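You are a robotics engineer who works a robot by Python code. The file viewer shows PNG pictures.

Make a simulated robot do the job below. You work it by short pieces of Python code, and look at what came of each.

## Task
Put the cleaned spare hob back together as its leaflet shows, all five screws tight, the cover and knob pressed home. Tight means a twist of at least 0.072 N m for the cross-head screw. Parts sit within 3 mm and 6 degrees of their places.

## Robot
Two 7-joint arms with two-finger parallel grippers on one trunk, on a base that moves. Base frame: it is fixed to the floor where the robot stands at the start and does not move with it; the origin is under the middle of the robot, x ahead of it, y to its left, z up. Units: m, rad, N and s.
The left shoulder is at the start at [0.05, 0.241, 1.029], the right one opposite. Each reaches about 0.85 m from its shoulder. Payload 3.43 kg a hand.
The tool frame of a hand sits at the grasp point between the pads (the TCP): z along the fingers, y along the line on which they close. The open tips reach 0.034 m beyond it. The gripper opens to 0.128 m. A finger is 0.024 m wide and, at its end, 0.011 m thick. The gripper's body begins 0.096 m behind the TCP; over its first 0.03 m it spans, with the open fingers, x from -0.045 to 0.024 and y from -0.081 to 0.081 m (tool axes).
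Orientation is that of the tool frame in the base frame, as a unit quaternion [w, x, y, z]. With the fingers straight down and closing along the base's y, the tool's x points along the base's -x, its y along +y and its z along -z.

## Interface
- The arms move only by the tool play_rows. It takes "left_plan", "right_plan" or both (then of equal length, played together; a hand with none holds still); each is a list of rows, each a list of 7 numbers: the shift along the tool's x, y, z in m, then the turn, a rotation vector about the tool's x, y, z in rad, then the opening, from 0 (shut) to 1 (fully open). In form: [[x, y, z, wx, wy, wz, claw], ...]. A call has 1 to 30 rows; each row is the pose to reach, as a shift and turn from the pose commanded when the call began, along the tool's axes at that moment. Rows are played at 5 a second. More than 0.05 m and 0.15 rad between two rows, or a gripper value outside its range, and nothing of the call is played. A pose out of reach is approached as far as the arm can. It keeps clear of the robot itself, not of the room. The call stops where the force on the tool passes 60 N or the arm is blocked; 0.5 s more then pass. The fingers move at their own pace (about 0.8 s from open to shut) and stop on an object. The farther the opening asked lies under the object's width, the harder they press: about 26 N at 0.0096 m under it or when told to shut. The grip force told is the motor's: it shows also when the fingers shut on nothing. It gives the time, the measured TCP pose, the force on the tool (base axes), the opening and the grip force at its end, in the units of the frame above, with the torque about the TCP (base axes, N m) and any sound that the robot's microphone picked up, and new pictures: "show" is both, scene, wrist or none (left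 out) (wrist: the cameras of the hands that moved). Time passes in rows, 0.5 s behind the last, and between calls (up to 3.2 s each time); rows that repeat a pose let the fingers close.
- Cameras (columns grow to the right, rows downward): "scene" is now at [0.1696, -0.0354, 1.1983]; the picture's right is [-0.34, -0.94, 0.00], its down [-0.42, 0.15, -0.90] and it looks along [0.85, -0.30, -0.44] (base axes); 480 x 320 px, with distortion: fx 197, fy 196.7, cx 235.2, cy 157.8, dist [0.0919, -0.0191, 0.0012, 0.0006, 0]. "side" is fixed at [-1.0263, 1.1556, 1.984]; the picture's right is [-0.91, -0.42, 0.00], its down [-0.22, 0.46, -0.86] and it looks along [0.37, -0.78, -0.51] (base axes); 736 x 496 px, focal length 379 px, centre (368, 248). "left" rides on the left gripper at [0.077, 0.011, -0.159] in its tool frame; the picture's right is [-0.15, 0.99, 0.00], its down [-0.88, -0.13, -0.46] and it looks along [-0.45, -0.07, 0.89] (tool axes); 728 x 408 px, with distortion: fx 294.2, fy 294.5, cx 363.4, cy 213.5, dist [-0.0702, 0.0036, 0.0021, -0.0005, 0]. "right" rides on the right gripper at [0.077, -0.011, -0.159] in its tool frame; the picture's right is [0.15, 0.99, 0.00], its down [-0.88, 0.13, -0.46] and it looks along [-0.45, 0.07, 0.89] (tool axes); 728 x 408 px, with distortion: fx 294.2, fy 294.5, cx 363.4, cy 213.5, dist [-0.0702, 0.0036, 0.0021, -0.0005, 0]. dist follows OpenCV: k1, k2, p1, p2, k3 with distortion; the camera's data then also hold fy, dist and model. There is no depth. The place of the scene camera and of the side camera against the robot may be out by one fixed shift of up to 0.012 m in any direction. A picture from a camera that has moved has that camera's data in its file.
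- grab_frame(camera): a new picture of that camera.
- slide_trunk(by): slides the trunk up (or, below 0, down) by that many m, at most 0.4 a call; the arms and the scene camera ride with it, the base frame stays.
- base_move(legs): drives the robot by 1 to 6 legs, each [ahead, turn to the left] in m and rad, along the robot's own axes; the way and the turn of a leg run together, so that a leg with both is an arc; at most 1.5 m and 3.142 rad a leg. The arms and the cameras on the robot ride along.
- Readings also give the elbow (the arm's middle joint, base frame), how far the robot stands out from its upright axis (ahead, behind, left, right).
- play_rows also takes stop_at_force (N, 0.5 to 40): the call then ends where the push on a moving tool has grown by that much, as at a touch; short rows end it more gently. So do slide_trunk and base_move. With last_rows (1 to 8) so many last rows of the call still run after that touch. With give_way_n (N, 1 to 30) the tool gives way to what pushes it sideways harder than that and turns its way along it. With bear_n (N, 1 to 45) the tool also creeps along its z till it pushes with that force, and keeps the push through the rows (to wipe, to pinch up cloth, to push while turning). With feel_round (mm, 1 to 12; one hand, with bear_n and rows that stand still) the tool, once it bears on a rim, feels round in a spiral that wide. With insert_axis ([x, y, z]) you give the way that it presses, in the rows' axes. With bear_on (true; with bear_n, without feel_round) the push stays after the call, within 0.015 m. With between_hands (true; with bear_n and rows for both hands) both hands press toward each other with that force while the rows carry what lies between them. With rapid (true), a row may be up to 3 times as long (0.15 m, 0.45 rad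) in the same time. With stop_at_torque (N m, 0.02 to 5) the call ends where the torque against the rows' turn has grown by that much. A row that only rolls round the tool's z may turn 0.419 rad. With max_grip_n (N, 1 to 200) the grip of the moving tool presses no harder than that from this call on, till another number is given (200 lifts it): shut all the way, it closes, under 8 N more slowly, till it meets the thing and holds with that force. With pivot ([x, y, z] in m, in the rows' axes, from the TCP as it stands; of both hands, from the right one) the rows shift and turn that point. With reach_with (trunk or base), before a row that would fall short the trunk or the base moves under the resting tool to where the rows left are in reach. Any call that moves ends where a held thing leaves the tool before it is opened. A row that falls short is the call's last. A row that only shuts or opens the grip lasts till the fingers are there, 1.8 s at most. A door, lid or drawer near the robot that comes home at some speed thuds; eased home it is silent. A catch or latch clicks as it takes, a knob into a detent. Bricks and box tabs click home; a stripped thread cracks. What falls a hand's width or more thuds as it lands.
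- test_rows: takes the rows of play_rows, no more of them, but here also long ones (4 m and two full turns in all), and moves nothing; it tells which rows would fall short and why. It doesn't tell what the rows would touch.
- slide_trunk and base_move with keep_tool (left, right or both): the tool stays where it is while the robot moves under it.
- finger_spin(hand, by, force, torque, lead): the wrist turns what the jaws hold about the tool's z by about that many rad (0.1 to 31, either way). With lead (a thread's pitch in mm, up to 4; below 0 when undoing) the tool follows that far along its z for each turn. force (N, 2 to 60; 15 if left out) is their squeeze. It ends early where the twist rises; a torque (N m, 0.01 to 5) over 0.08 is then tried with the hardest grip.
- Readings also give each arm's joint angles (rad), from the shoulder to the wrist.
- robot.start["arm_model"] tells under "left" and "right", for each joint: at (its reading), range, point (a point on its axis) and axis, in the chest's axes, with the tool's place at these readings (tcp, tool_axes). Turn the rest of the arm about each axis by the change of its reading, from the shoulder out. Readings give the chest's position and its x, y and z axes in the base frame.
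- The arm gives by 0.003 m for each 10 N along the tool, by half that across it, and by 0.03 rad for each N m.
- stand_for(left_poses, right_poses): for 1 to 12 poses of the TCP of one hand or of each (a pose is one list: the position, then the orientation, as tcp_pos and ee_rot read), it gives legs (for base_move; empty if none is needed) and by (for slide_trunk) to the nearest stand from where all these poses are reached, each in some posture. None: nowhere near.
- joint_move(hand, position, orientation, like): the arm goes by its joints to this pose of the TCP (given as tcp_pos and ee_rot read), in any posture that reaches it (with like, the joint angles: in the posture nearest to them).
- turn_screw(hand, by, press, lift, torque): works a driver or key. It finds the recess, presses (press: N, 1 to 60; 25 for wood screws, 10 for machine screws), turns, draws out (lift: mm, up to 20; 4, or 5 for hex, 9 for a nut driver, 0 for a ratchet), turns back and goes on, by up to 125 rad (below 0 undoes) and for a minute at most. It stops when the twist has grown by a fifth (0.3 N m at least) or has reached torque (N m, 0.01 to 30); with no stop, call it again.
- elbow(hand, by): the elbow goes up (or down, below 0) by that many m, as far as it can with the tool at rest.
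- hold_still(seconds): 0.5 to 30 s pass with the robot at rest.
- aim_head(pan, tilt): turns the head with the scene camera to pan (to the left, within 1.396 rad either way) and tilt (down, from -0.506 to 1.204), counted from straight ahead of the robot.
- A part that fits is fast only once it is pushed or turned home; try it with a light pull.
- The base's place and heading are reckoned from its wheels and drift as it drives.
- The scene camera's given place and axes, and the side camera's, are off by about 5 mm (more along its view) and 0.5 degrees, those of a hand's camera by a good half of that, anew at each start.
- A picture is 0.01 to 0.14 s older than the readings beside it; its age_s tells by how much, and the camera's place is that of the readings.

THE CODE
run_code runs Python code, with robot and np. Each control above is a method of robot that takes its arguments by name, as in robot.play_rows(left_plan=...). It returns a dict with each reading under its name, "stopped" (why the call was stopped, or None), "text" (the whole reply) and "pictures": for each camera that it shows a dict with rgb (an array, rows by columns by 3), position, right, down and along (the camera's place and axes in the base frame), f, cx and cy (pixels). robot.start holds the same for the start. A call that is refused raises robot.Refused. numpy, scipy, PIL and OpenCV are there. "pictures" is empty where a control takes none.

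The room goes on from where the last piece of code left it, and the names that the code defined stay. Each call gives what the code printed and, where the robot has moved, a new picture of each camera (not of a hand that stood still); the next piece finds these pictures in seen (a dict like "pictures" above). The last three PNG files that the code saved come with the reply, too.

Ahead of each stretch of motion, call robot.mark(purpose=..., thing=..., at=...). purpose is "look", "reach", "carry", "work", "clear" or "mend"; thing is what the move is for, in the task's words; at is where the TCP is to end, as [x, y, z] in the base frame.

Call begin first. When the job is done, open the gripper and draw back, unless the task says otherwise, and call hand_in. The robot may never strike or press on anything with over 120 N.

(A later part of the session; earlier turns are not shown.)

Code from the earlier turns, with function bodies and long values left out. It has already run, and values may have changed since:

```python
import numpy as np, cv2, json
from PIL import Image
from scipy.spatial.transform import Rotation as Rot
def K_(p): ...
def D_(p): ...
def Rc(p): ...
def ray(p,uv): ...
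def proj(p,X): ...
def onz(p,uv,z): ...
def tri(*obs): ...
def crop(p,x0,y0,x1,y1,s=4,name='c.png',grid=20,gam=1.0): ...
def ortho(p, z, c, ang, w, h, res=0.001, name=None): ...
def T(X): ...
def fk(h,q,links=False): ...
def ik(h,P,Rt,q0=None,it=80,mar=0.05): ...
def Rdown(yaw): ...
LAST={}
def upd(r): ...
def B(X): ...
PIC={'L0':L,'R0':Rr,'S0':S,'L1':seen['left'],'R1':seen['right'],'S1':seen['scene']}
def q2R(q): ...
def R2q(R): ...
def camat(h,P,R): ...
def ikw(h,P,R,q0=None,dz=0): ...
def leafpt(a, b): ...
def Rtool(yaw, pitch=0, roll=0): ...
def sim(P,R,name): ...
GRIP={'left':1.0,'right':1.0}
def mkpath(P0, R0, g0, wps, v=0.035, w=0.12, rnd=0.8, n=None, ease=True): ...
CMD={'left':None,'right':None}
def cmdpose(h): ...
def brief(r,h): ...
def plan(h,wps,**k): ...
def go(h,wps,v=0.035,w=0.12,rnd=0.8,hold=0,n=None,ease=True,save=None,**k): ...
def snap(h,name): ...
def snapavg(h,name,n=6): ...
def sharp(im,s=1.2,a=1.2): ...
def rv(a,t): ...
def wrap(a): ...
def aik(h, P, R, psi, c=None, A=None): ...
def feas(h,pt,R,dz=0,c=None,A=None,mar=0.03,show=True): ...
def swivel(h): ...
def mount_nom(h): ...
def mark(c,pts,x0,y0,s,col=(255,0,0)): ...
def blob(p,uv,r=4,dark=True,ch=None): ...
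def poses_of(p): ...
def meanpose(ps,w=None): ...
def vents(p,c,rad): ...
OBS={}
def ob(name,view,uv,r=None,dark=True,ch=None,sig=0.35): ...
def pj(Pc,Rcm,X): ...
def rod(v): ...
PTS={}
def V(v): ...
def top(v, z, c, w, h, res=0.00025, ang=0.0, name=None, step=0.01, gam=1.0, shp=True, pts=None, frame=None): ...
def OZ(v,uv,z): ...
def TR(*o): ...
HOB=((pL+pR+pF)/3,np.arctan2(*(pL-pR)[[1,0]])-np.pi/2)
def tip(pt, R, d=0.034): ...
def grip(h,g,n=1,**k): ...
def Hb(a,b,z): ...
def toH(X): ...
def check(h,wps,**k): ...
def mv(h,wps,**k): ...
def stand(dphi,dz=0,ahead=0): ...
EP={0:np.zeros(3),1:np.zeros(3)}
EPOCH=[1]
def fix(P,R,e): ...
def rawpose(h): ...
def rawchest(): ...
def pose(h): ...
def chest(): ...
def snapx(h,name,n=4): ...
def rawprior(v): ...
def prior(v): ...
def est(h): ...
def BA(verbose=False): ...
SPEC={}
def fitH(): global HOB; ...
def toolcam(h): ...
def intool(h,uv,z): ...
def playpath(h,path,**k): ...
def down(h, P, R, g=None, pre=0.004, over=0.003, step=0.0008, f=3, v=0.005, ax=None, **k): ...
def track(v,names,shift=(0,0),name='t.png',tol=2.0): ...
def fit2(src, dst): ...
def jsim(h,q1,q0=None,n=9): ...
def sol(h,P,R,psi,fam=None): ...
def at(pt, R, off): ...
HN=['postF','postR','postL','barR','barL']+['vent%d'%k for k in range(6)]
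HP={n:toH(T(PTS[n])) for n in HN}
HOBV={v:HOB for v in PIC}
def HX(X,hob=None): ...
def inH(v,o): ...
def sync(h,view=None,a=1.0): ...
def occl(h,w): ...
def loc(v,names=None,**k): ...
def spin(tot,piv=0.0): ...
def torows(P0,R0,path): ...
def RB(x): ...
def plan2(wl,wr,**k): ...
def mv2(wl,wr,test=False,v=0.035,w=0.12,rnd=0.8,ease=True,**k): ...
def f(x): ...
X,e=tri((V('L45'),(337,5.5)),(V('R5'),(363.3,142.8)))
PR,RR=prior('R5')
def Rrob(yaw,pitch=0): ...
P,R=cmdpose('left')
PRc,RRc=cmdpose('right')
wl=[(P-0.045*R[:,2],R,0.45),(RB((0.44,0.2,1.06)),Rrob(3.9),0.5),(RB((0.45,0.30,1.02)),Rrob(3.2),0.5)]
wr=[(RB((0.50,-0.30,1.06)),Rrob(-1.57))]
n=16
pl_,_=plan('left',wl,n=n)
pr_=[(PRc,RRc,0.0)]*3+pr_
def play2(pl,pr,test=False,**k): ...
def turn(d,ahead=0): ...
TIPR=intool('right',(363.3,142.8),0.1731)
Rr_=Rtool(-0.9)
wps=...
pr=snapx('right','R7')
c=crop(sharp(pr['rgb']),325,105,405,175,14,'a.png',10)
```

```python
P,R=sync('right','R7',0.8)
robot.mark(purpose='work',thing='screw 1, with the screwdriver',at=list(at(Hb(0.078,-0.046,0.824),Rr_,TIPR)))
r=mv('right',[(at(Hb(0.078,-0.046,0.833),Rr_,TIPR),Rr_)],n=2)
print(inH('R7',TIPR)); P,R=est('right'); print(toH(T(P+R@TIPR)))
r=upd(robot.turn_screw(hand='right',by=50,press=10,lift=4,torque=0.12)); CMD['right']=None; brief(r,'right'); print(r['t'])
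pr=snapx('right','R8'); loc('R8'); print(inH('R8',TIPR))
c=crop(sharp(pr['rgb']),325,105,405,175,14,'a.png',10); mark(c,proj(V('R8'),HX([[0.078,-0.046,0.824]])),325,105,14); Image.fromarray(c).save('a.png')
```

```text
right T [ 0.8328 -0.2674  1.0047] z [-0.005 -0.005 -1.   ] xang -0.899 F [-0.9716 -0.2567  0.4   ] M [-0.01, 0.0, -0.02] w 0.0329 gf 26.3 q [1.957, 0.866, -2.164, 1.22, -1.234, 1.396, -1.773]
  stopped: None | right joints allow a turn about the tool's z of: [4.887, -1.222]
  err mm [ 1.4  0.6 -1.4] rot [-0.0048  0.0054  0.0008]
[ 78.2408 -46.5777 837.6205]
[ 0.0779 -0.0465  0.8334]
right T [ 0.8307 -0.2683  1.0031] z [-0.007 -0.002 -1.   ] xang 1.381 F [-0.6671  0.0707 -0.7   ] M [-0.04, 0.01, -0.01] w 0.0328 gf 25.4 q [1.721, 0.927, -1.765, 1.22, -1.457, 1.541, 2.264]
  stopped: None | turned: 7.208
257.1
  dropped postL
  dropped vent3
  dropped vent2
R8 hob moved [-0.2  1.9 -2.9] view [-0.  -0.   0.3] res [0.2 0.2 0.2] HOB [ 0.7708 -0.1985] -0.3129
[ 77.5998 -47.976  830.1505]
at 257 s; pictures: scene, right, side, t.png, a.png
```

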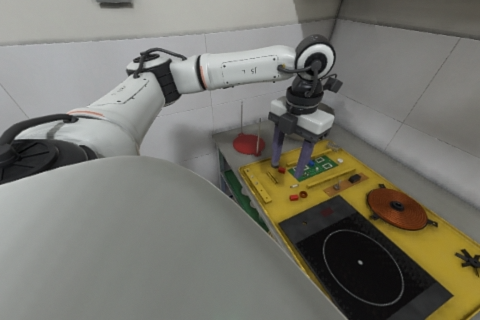

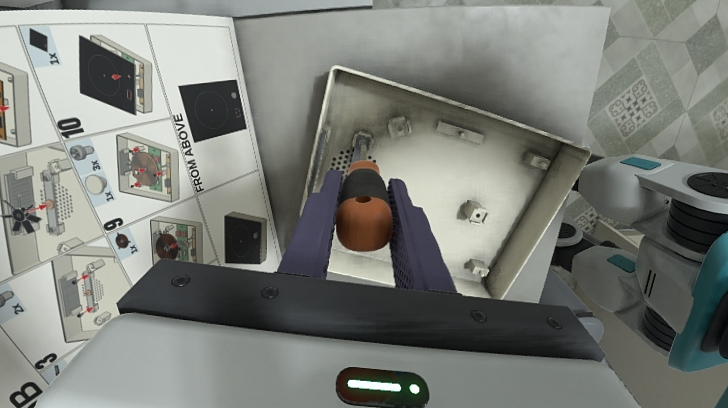

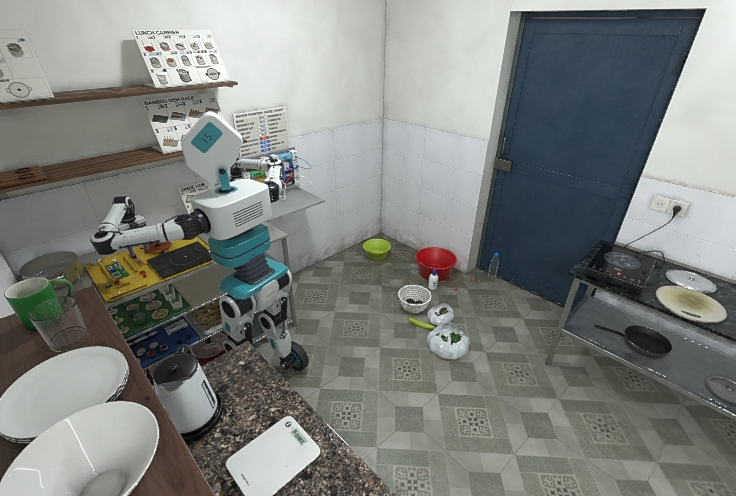

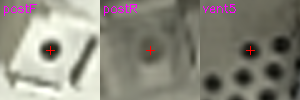

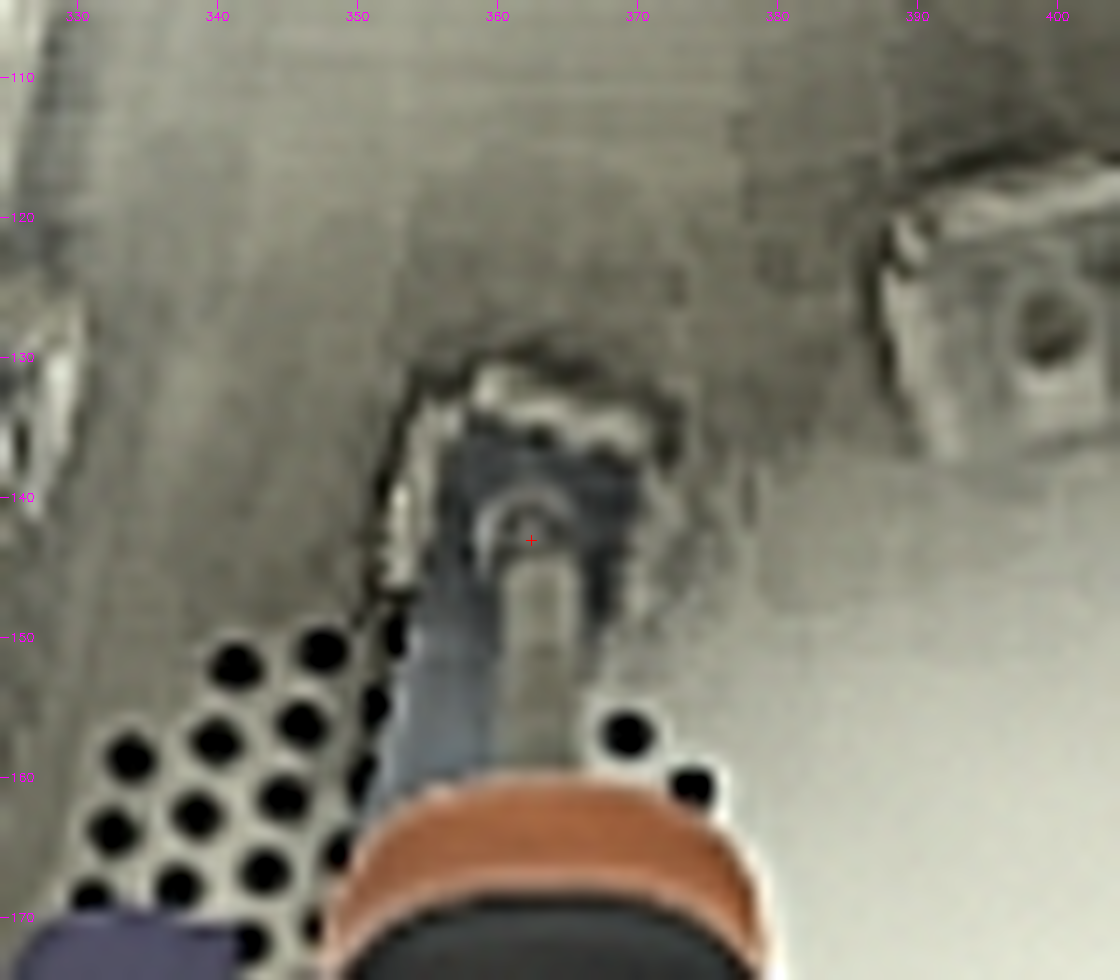

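```python
print(r['text']); print({k:v for k,v in r.items() if k not in('text','pictures') and not k.startswith(('left_','right_'))})
```

```text
t: 257.1
left_tcp_pos: [0.6958, 0.1713, 1.0191]
left_ee_rot: [0.001, 0.999, -0.044, -0.002]
left_ft_force: [0.5, -0.5, -0.8]
left_moment: [0.0, -0.01, 0.05]
left_gripper_width: 0.0645
left_grasp_force: 0.1
left_joint angles: [1.463, 1.025, -1.325, 1.813, -1.585, 1.733, 0.846]
left_elbow: [0.5042, 0.3964, 1.2078]
right_tcp_pos: [0.6756, -0.5484, 1.0031]
right_ee_rot: [-0.003, -0.483, 0.876, 0.002]
right_ft_force: [-0.6, 0.3, -0.7]
right_moment: [-0.04, 0.01, -0.01]
right_gripper_width: 0.0328
right_grasp_force: 25.4
right_joint angles: [1.721, 0.927, -1.765, 1.22, -1.457, 1.541, 2.264]
right_elbow: [0.3777, -0.5673, 1.2465]
trunk travel left (down, up): [-0.393, 0.008]
robot x, y, heading: [0.2047, -0.0576, -0.152]
stands out: [0.612, 0.28, 0.563, 0.54]
chest position: [0.2042, -0.0569, 1.2216]
chest axes: [[0.9884, -0.1521, -0.0001], [0.1521, 0.9884, 0.0], [0.0001, 0.0, 1.0]]
head pan, tilt: [0.949, 0.723]
turned: 7.208
{'stopped': None, 't': 257.1, 'trunk travel left (down, up)': [-0.393, 0.008], 'robot x, y, heading': [0.2047, -0.0576, -0.152], 'stands out': [0.612, 0.28, 0.563, 0.54], 'chest position': [0.2042, -0.0569, 1.2216], 'chest axes': [[0.9884, -0.1521, -0.0001], [0.1521, 0.9884, 0.0], [0.0001, 0.0, 1.0]], 'head pan, tilt': [0.949, 0.723], 'turned': 7.208}
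at 257 s; pictures: none, as the robot has not moved
```

```python
def screw(by=40,torque=0.12):
    t0=LAST['t']; r=upd(robot.turn_screw(hand='right',by=by,press=10,lift=4,torque=torque)); CMD['right']=None; brief(r,'right'); P,R=est('right'); print('  dt',round(r['t']-t0,1),'tip',toH(T(P+R@TIPR))*1000); return r
r=screw()
```

```text
right T [ 0.8336 -0.2664  0.9965] z [-0.011 -0.007 -1.   ] xang 2.522 F [ 0.1994  0.6085 -0.7   ] M [0.03, 0.06, 0.02] w 0.0328 gf 25.7 q [1.627, 0.923, -1.621, 1.21, -1.538, 1.59, 1.126]
  stopped: the twist has grown | turned: 1.728 / stopped: the twist has grown
  dt 8.4 tip [ 78.9406 -46.9725 825.0147]
at 265 s; pictures: scene, right, side
```

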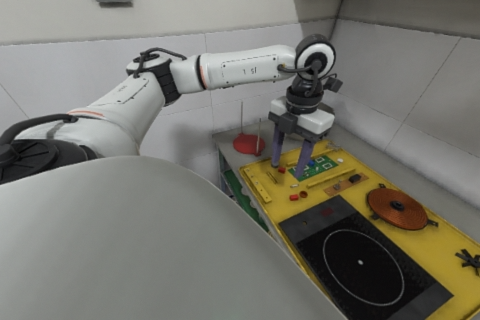

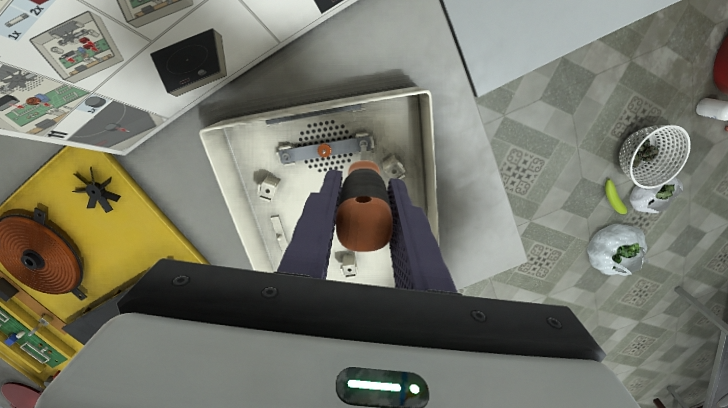

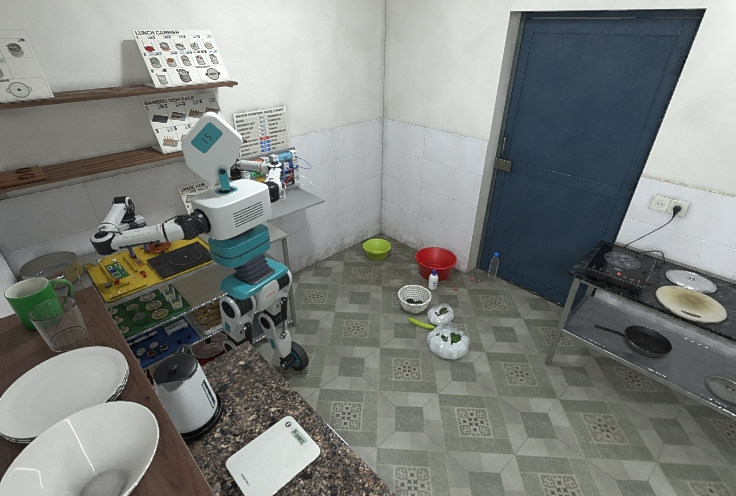

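```python
def occlR(m):
    cv2.fillPoly(m,[np.array([(355,135),(372,135),(385,160),(400,260),(330,260),(343,160)],np.int32)],1); return m
_occl=occl
def occl(h,w):
    m=_occl(h,w); return occlR(m) if (h=='right' and 0.03<w<0.036) else m
pr=snapx('right','R9'); loc('R9'); print(inH('R9',TIPR))
P,R=sync('right','R9'); Rr_=Rtool(2.6)
robot.mark(purpose='work',thing='screw 2, with the screwdriver',at=list(at(Hb(0.078,0.046,0.824),Rr_,TIPR)))
wps=[(P+[0,0,0.018],R),(at(Hb(0.062,0.0,0.848),Rr_,TIPR),Rr_),(at(Hb(0.078,0.046,0.846),Rr_,TIPR),Rr_),(at(Hb(0.078,0.046,0.835),Rr_,TIPR),Rr_)]
r=mv('right',wps,v=0.015); pr=snapx('right','R10'); loc('R10',sh=(1,1,3)); print(inH('R10',TIPR))
c=crop(sharp(pr['rgb']),335,105,465,175,11,'a.png',10); mark(c,proj(V('R10'),HX([[0.078,0.046,0.8275],[0.078,-0.046,0.824]])),335,105,11); Image.fromarray(c).save('a.png')
```

```text
R9 hob moved [-0.9 -0.7  0.2] view [0.  0.  0.1] res [0.1 0.1 0.1 0.1 0.  0.1] HOB [ 0.7699 -0.1992] -0.3126
[ 79.594  -46.0523 825.1084]
right T [ 0.859  -0.1786  1.0062] z [ 0.004  0.004 -1.   ] xang 2.593 F [-0.7021  0.1644 -1.3   ] M [0.05, 0.01, -0.02] w 0.0328 gf 25.3 q [1.623, 0.696, -1.597, 1.075, -1.539, 1.592, 1.147]
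  stopped: None | right joints allow a turn about the tool's z of: [1.745, -4.014]
  err mm [ 1.   0.9 -1.9] rot [ 0.0036 -0.0043 -0.0069]
R10 hob moved [-0.1  0.2  0.2] view [ 0.  -0.1  0.1] res [0.  0.1 0.2 0.1] HOB [ 0.7698 -0.199 ] -0.3124
[ 79.4605  46.9478 833.244 ]
at 268 s; pictures: scene, right, side, t.png, a.png
```

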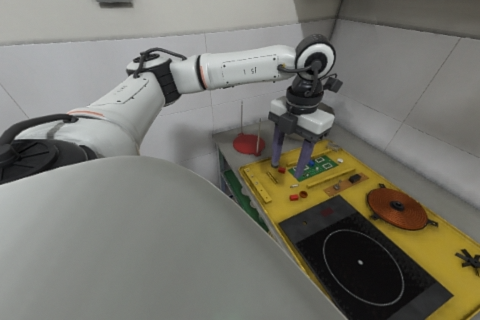

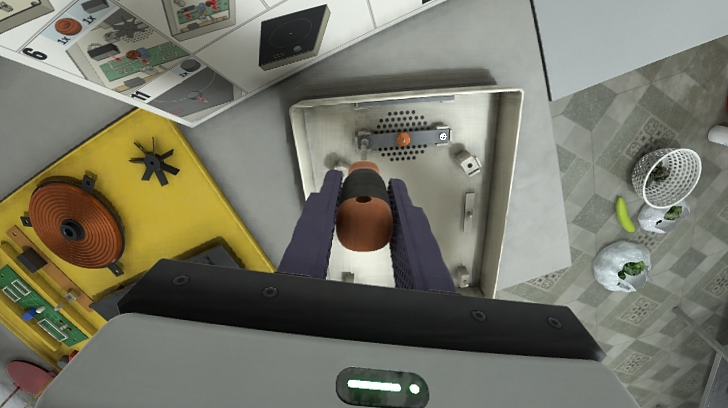

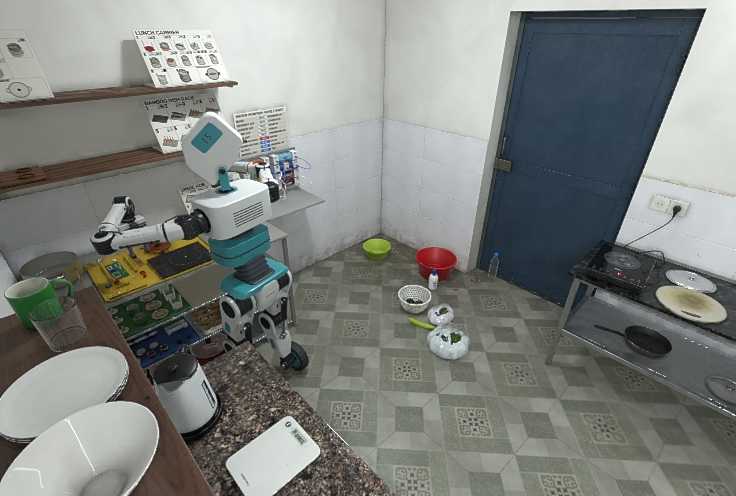

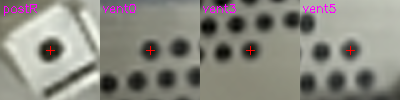

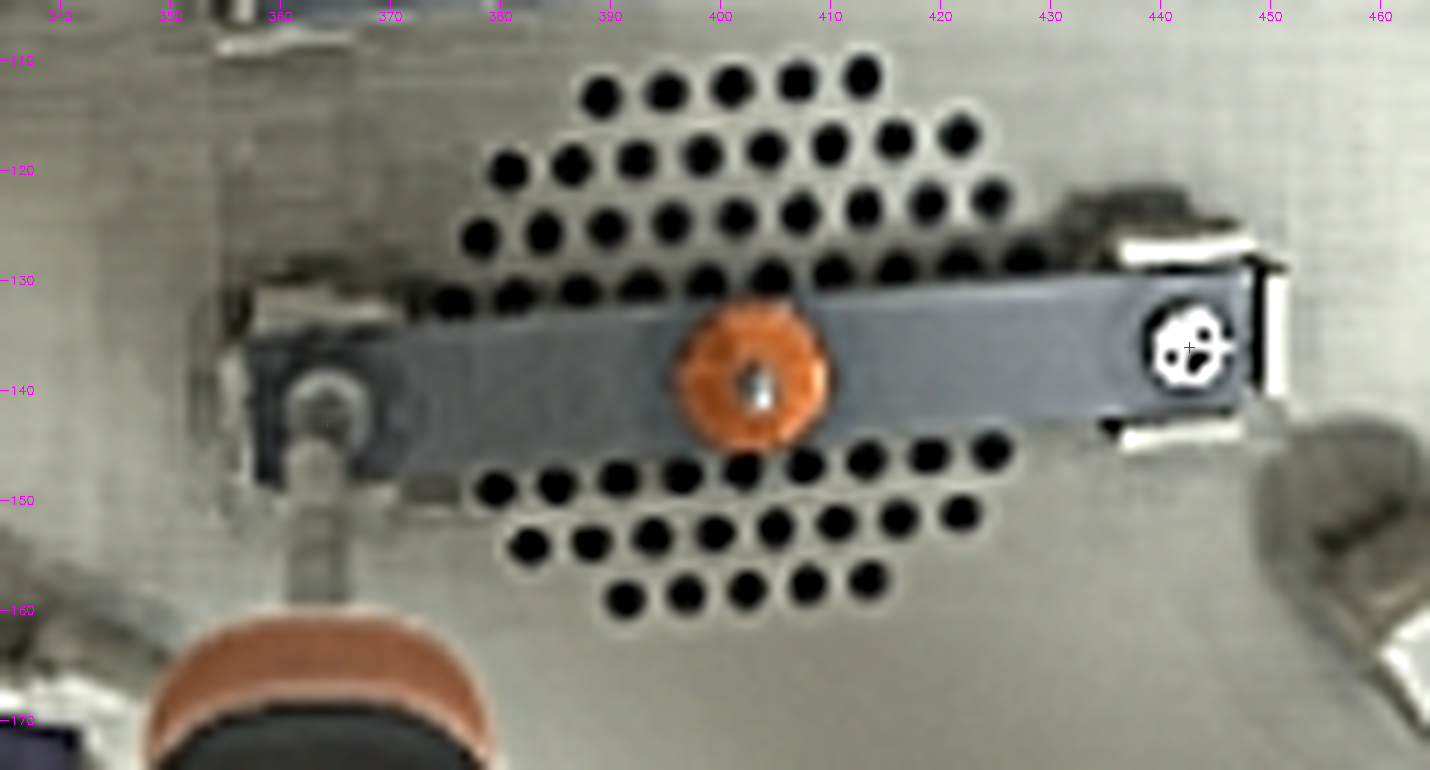

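```python
tot=0
for i in range(3):
    r=screw(); tot+=r['turned']
    if r['stopped'] or len(r['text'].split('turned:')[1].strip().split('\n'))>1: break
print(tot)
```

```text
right T [ 0.8581 -0.1812  1.0038] z [ 0.003  0.001 -1.   ] xang 1.586 F [-0.6085  0.1994 -0.9   ] M [-0.01, -0.02, 0.01] w 0.0328 gf 26.0 q [1.473, 0.686, -1.302, 1.077, -1.74, 1.712, 2.143]
  stopped: None | turned: 11.659
  dt 59.8 tip [ 79.9984  44.2031 830.43  ]
right T [ 0.8588 -0.1813  0.9972] z [ 0.004  0.001 -1.   ] xang 2.300 F [0.4333 0.2689 0.5   ] M [0.01, 0.05, -0.02] w 0.0328 gf 25.8 q [1.435, 0.679, -1.244, 1.073, -1.78, 1.726, 1.424]
  stopped: the twist has grown | turned: 8.884 / stopped: the twist has grown
  dt 29.1 tip [ 79.8399  45.2277 824.8473]
20.543
at 357 s; pictures: scene, right, side
```

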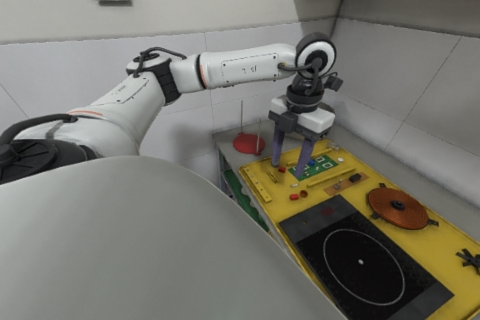

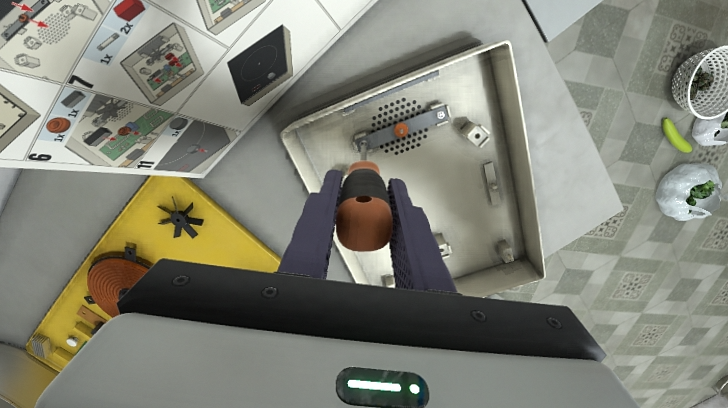

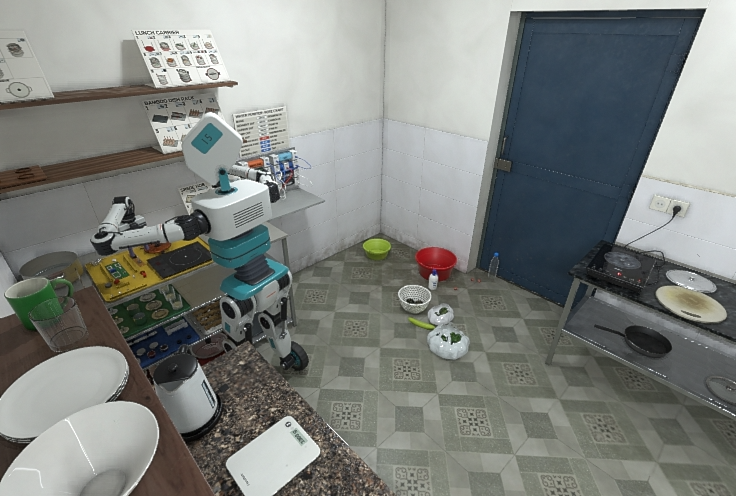

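```python
P0_,R0_=est('right')
rows=[[0,0,0,0,0,0,0]]*5+[[0,0,0,0,0,0.018*(i+1),0] for i in range(25)]
r=upd(robot.play_rows(right_plan=rows,bear_n=8,stop_at_torque=0.09)); CMD['right']=None; brief(r,'right')
P,R=est('right'); print('rolled',Rot.from_matrix(R0_.T@R).as_rotvec(),'tip',toH(T(P+R@TIPR))*1000)
```

```text
right T [ 0.8573 -0.179   0.9974] z [ 0.01  -0.001 -1.   ] xang 2.148 F [-0.3746 -0.1402 -0.3   ] M [0.04, 0.02, 0.06] w 0.0328 gf 25.6 q [1.429, 0.684, -1.237, 1.094, -1.791, 1.726, 1.588]
  stopped: stopped in row 15 (right hand): the torque grew by the amount asked; the commanded pose is now the measured one | right joints allow a turn about the tool's z of: [1.396, -4.538] / stopped in row 15 (right hand): the torque grew by the amount asked; the commanded pose is now the measured one
rolled [0.0036 0.0078 0.1511] tip [ 79.7829  45.6749 824.6337]
at 361 s; pictures: scene, right, side
```

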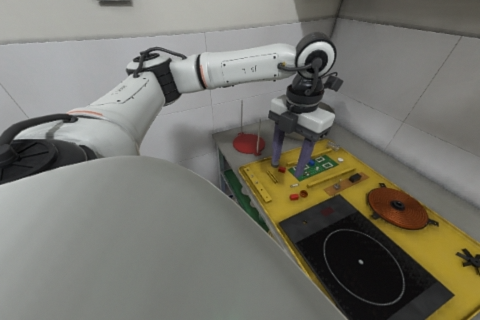

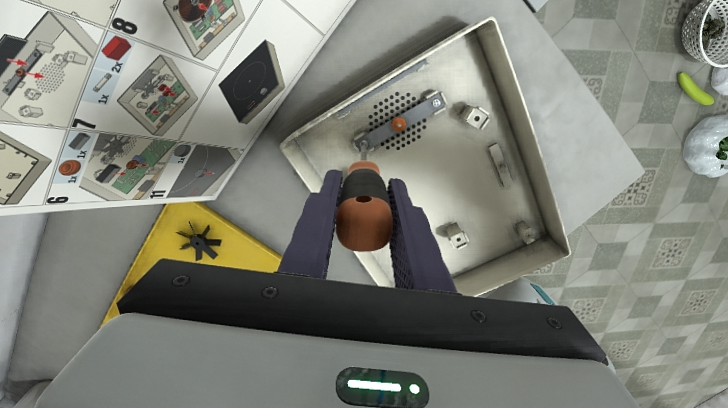

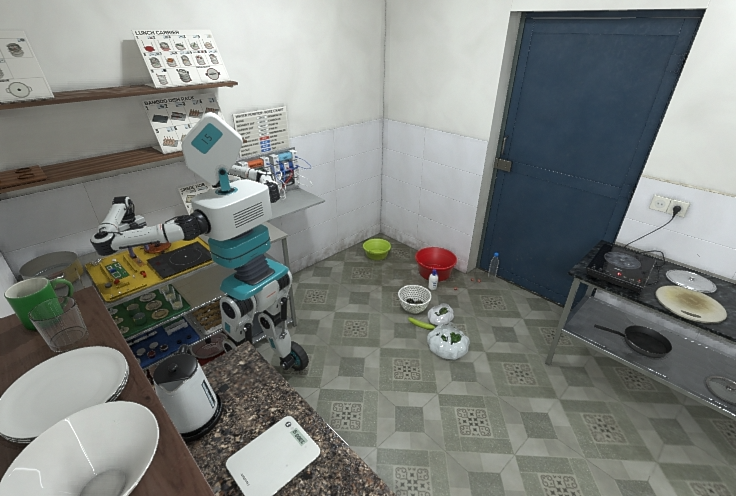

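```python
P,R=sync('right'); c,A=chest()
robot.mark(purpose='clear',thing='the screwdriver',at=list(RB((0.46,-0.32,1.07))))
R1_=R@rv([0,0,1],-0.06)
wps=[(P+[0,0,0.004],R1_),(P+[0,0,0.025],R1_),(B((0.80,-0.19,1.045)),Rtool(2.0)),(RB((0.46,-0.32,1.07)),Rtool(1.6))]
r=mv('right',wps,v=0.025,rnd=0.4)
pr=snapx('right','R11'); loc('R11')
r=turn(-1.12)
pl=snapx('left','L47')
a=crop(sharp(PIC['L16']['rgb']),170,160,290,270,7,'a.png',10,gam=0.6); b=crop(sharp(PIC['L1']['rgb']),625,85,695,149,12,'a.png',10,gam=0.6); Image.fromarray(np.hstack([a[:768],b[:768]])).save('a.png')
```

```text
right T [ 0.7334 -0.1937  1.0699] z [ 0.  0. -1.] xang 1.606 F [ 0.7493  0.2803 -0.9   ] M [-0.01, 0.0, 0.01] w 0.0328 gf 26.0 q [1.541, 1.009, -1.258, 1.723, -1.543, 1.855, 2.471]
  stopped: None | right joints allow a turn about the tool's z of: [0.524, -5.411]
  err mm [ 0.7  0.8 -0.1] rot [0.    0.    0.006]
R11 hob moved [ 0.7  1.6 -3.6] view [-0.  -0.   0.2] res [0.6 0.8 0.1 0.1 0.3 0.2 0.2] HOB [ 0.7704 -0.1974] -0.316
left T [ 0.7333 -0.1345  1.0181] z [-0.006 -0.001 -1.   ] xang 2.336 F [0.5033 0.0815 0.1   ] M [0.01, 0.0, -0.01] w 0.0645 gf 0.0 q [1.464, 1.021, -1.323, 1.812, -1.583, 1.737, 0.846]
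right T [ 0.2673 -0.5422  1.0691] z [-0.005 -0.003 -1.   ] xang 0.505 F [ 0.5033  0.0815 -1.3   ] M [0.0, -0.01, 0.0] w 0.0328 gf 25.9 q [1.543, 1.0, -1.262, 1.719, -1.546, 1.862, 2.484]
base [0.2085 0.0181 0.    ] -0.888
at 367 s; pictures: scene, right, left, side, t.png, a.png
```

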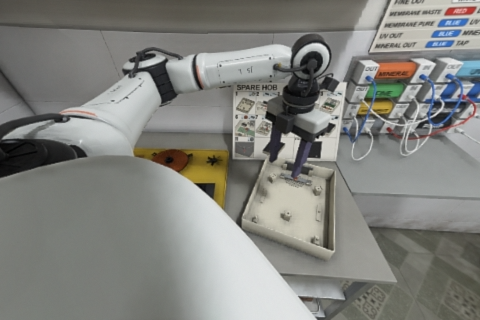

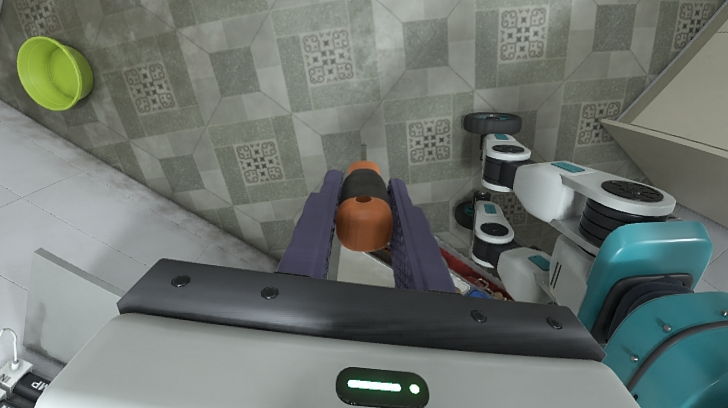

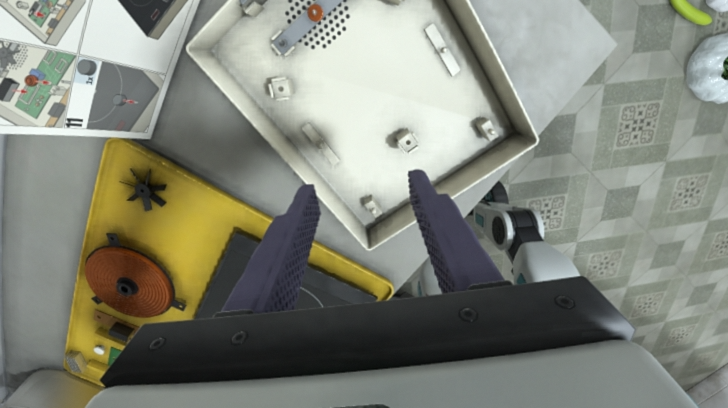

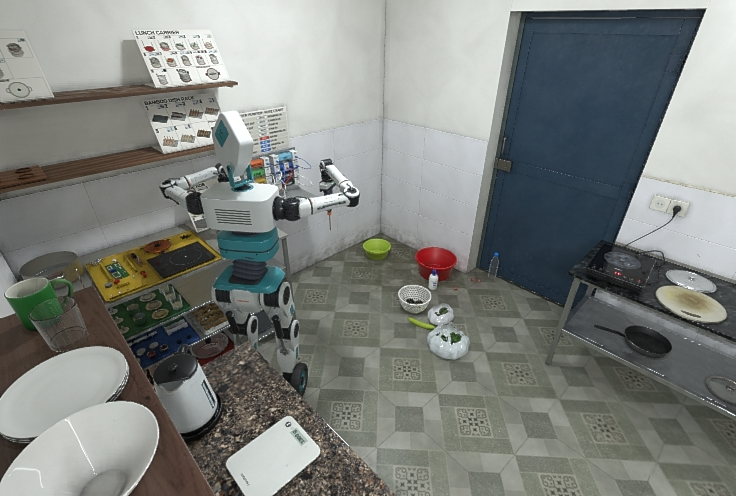

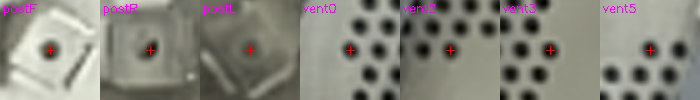

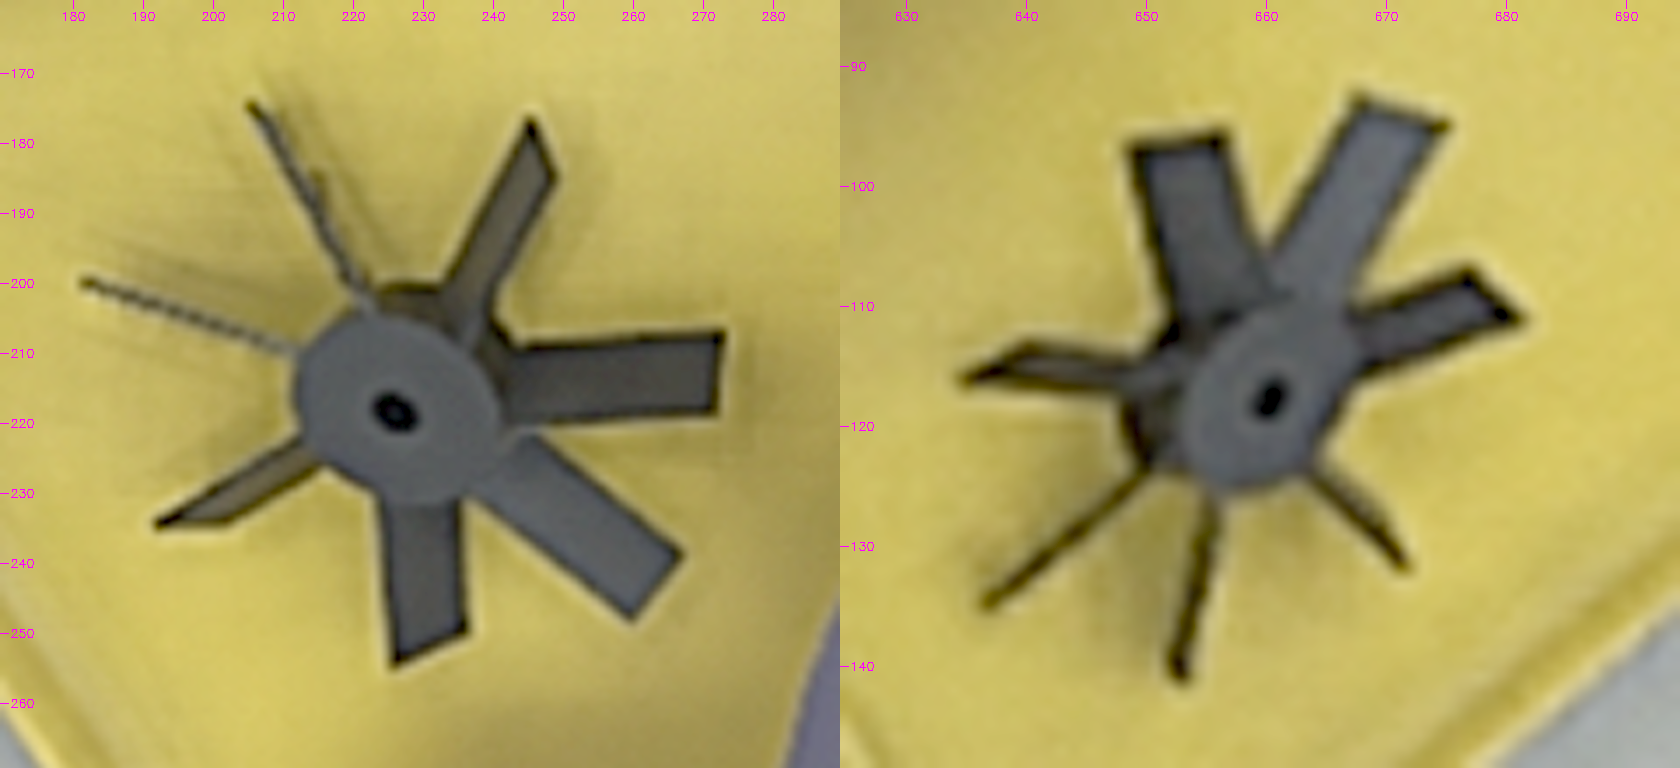

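```python
print(proj(V('L47'),[PTS['fan'],PTS['leafBL'],PTS['tabF'],PTS['tabR'],PTS['covBLc']]))
a=crop(sharp(PIC['L47']['rgb']),70,110,260,330,5,'a.png',10,gam=0.7)
f=T(PTS['fan']); ims=[top(v,0.8075,f[:2],0.13,0.13,0.0002,gam=0.7) for v in('L5','L16')]
Image.fromarray(np.hstack(ims)).save('b.png')
```

```text
[[144.3439 184.0644]
 [154.092  130.9301]
 [180.499  301.7594]
 [113.2653 232.5937]
 [239.1273 227.3593]]
at 367 s; pictures: a.png, b.png
```

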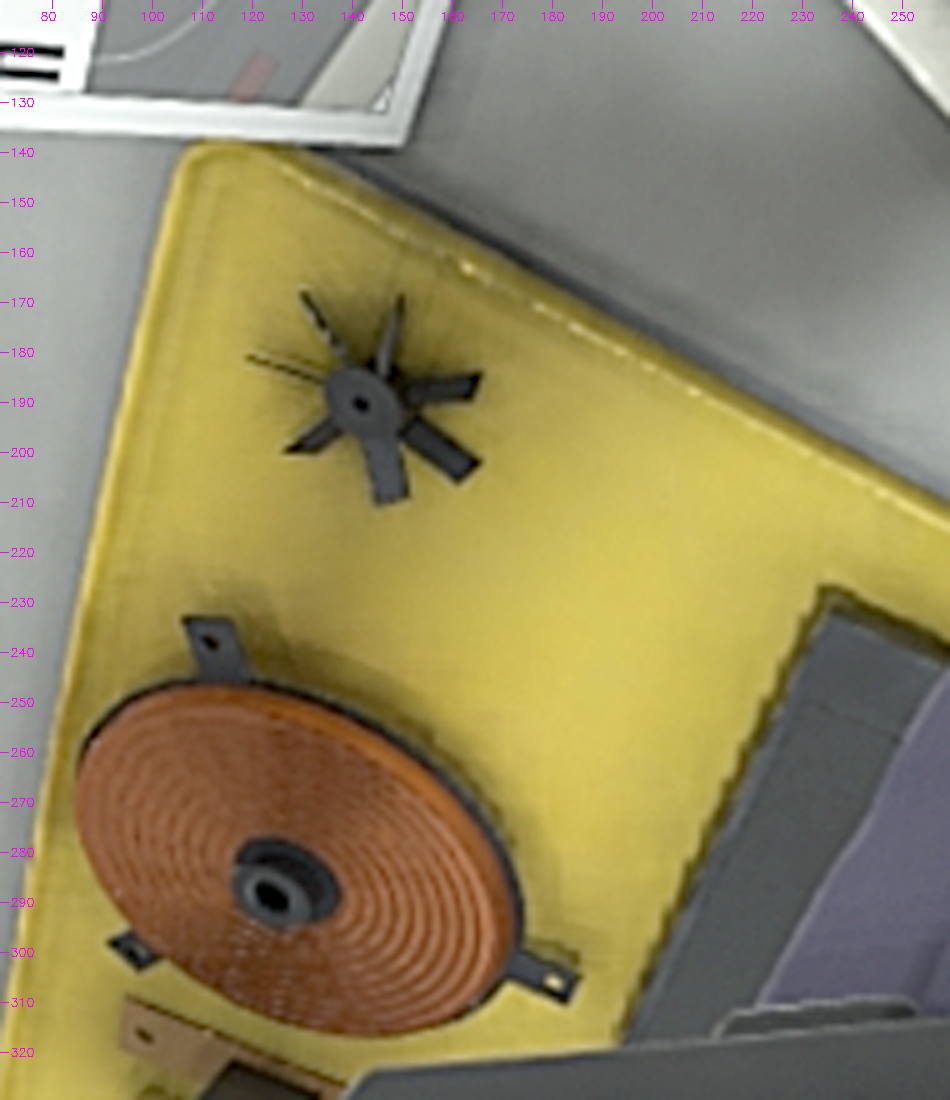

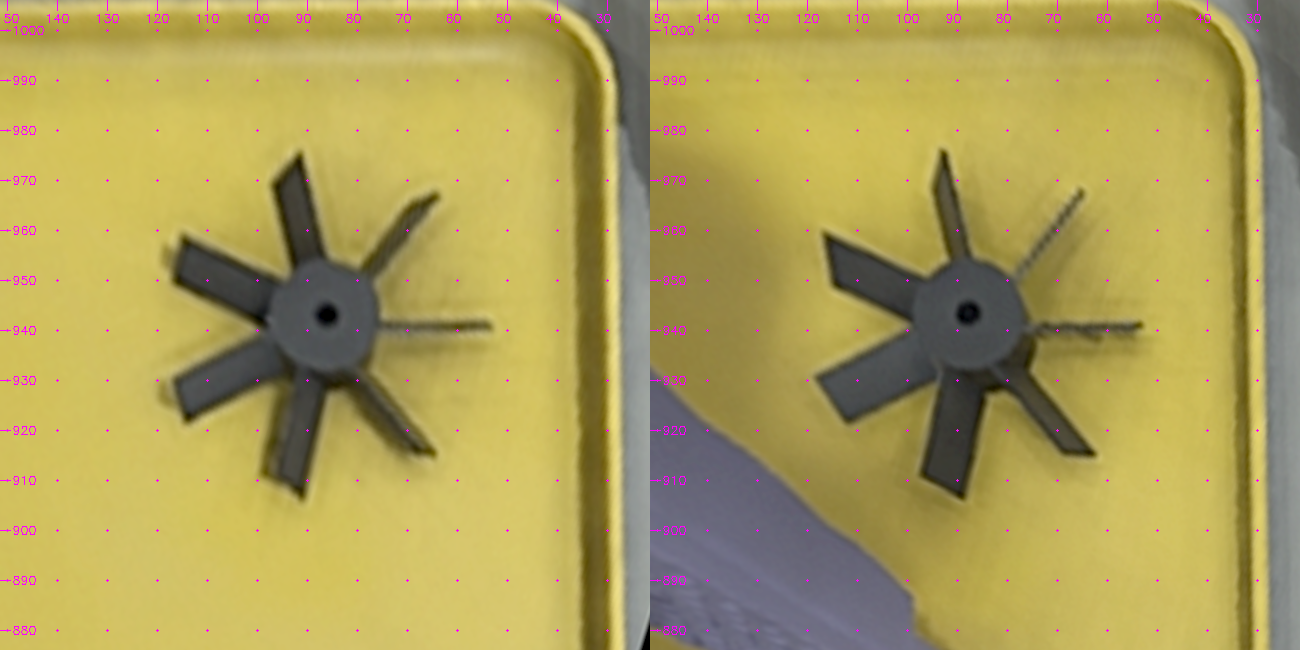

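```python
for n,uv in dict(fan=(141.5,190.3),leafBL=(150,138.7),tabF=(180,306),tabR=(111.5,238)).items():
    print(n,proj(V('L47'),PTS[n])[0].round(1),uv, SPEC.get(n), list(OBS[n].keys()))
Image.fromarray(cv2.resize(sharp(PIC['L47']['rgb']),None,fx=2,fy=2,interpolation=cv2.INTER_CUBIC)).save('a.png')
```

```text
fan [144.3 184.1] (141.5, 190.3) (0.004, True, None) ['L1', 'L4', 'L5', 'L15', 'L16']
leafBL [154.1 130.9] (150, 138.7) None ['L1', 'L4', 'L5', 'R2', 'R6']
tabF [180.5 301.8] (180, 306) (0.0042, False, (1, 1, -1)) ['L4', 'L5', 'L10', 'L25']
tabR [113.3 232.6] (111.5, 238) (0.0042, False, (1, 1, -1)) ['L5', 'L25']
at 367 s; pictures: a.png
```

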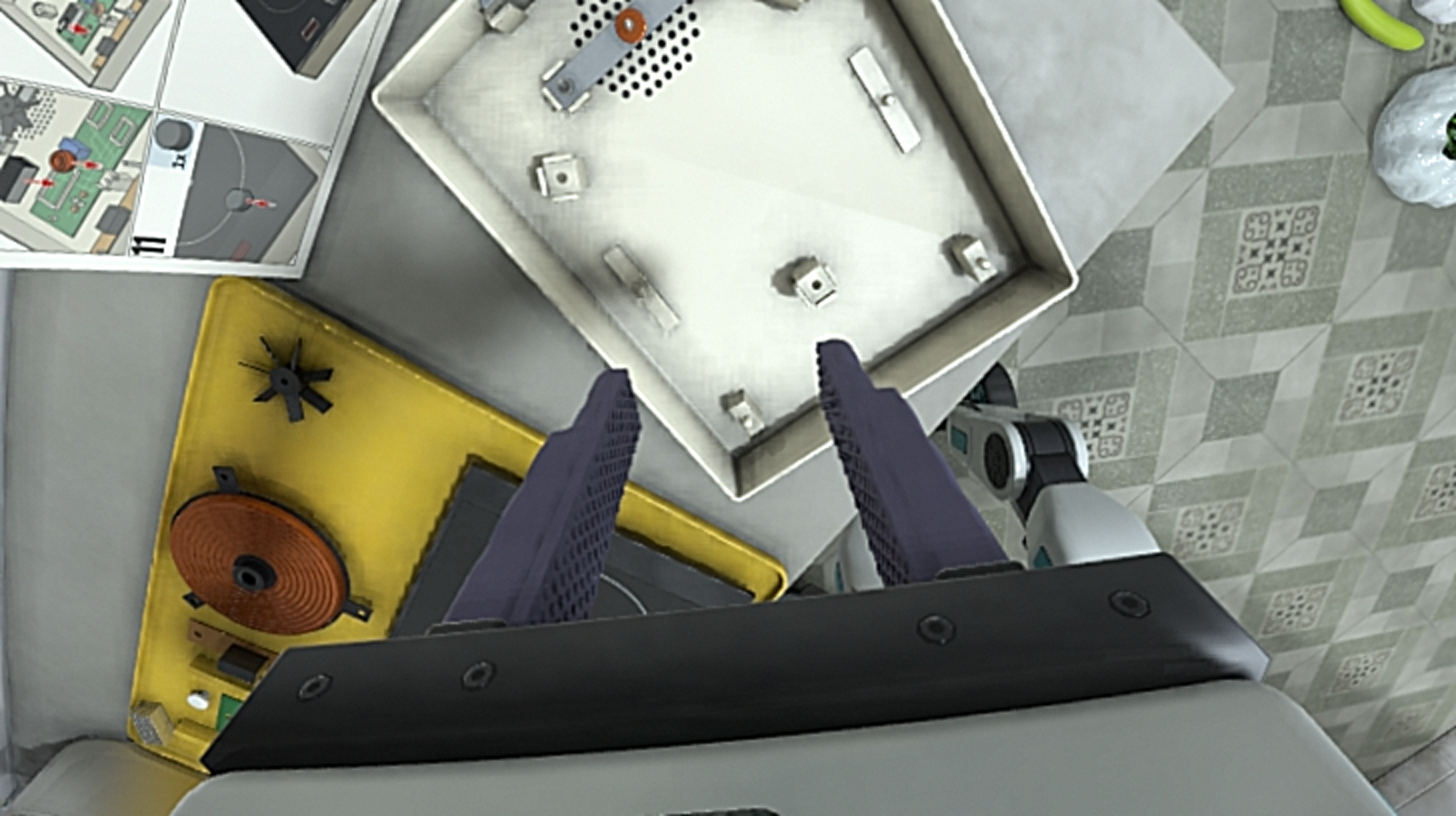

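```python
for n,uv in dict(fan=(141.5,190.3),leafBL=(150,138.7),tabF=(180,306),tabR=(111.5,238)).items(): ob(n,'L47',uv)
BA()
print(EP)
loc('L47')
for n in ('fan','leafBL','tabF','tabR'): print(n,proj(V('L47'),PTS[n])[0].round(1),T(PTS[n]))
print(list(HOBV.keys()))
```

```text
mountL [ 2.95  0.78  3.73 -2.91 -0.1  -3.24 -0.26] +- [0.39 0.34 0.53] R [ 2.49 -1.45 -3.24  0.09  1.27 -4.14 -0.49] chi2 68.5 dof 234 ep [-1.2 -2.1  1.1] [1.2 2.9 4. ]
{0: array([0., 0., 0.]), 1: array([ 0.    , -0.0006, -0.0021]), 2: array([ 0.0009, -0.0012,  0.0154]), 3: array([-0.0012, -0.0021,  0.0011])}
  dropped vent3
L47 hob moved [-1.2 -3.2  1.1] view [ 0.1  0.1 -0.1] res [0.1 0.2 0.2] HOB [ 0.7692 -0.2005] -0.315
fan [141.5 190.4] [0.941  0.0864 0.8112]
leafBL [150.  138.4] [0.956  0.0122 0.8032]
tabF [179.7 305.9] [0.8256 0.2618 0.8152]
tabR [112.  238.2] [0.9571 0.1875 0.8171]
['L0', 'R0', 'S0', 'L1', 'R1', 'S1', 'S2', 'L2', 'L3', 'L4', 'L5', 'L6', 'L7', 'L8', 'L9', 'L10', 'L11', 'L12', 'L13', 'L14', 'L15', '_e', 'L16', 'L17', 'L18', 'L19', 'L20', 'L21', 'L22', 'L23', 'L24', 'L25', 'L26', 'L27', 'L28', 'L29', 'L30', 'L31', 'L32', 'L36', 'L37', 'L38', 'L39', 'R6', 'R7', 'R8', 'R9', 'R10', 'R11', 'L47']
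at 367 s; pictures: t.png
```

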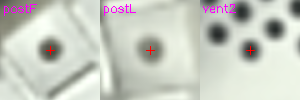

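```python
def hobof(v): return HOBV.get(v,HOB)
PEG0={'dL':(-0.137,0.085,0.83),'dR':(-0.137,-0.085,0.83),'mL':(-0.03,0.088,0.815),'mR':(-0.03,-0.088,0.815)}
def tiles(pts,views,s=6,r=16,name='a.png',cross=False):
    rows=[]
    for n,X in pts.items():
        row=[]
        for v in views:
            p=V(v); u=proj(p,HX(np.array(X),hobof(v)))[0]
            t=cv2.warpAffine(sharp(p['rgb'],1.0,0.8),np.array([[s,0,s*r-s*u[0]],[0,s,s*r-s*u[1]]]),(2*r*s,2*r*s),flags=cv2.INTER_CUBIC)
            if cross: cv2.drawMarker(t,(s*r,s*r),(255,0,0),0,10,1)
            cv2.putText(t,'%s %s %.0f,%.0f'%(n,v,*u),(2,12),0,.4,(255,0,255),1); row.append(t)
        rows.append(np.hstack(row))
    Image.fromarray(np.vstack(rows)).save(name)
tiles(PEG0,['L1','L3','L11','L12','L13','L18','R6','L47'],s=4,r=24,cross=True)
```

```text
at 367 s; pictures: a.png
```

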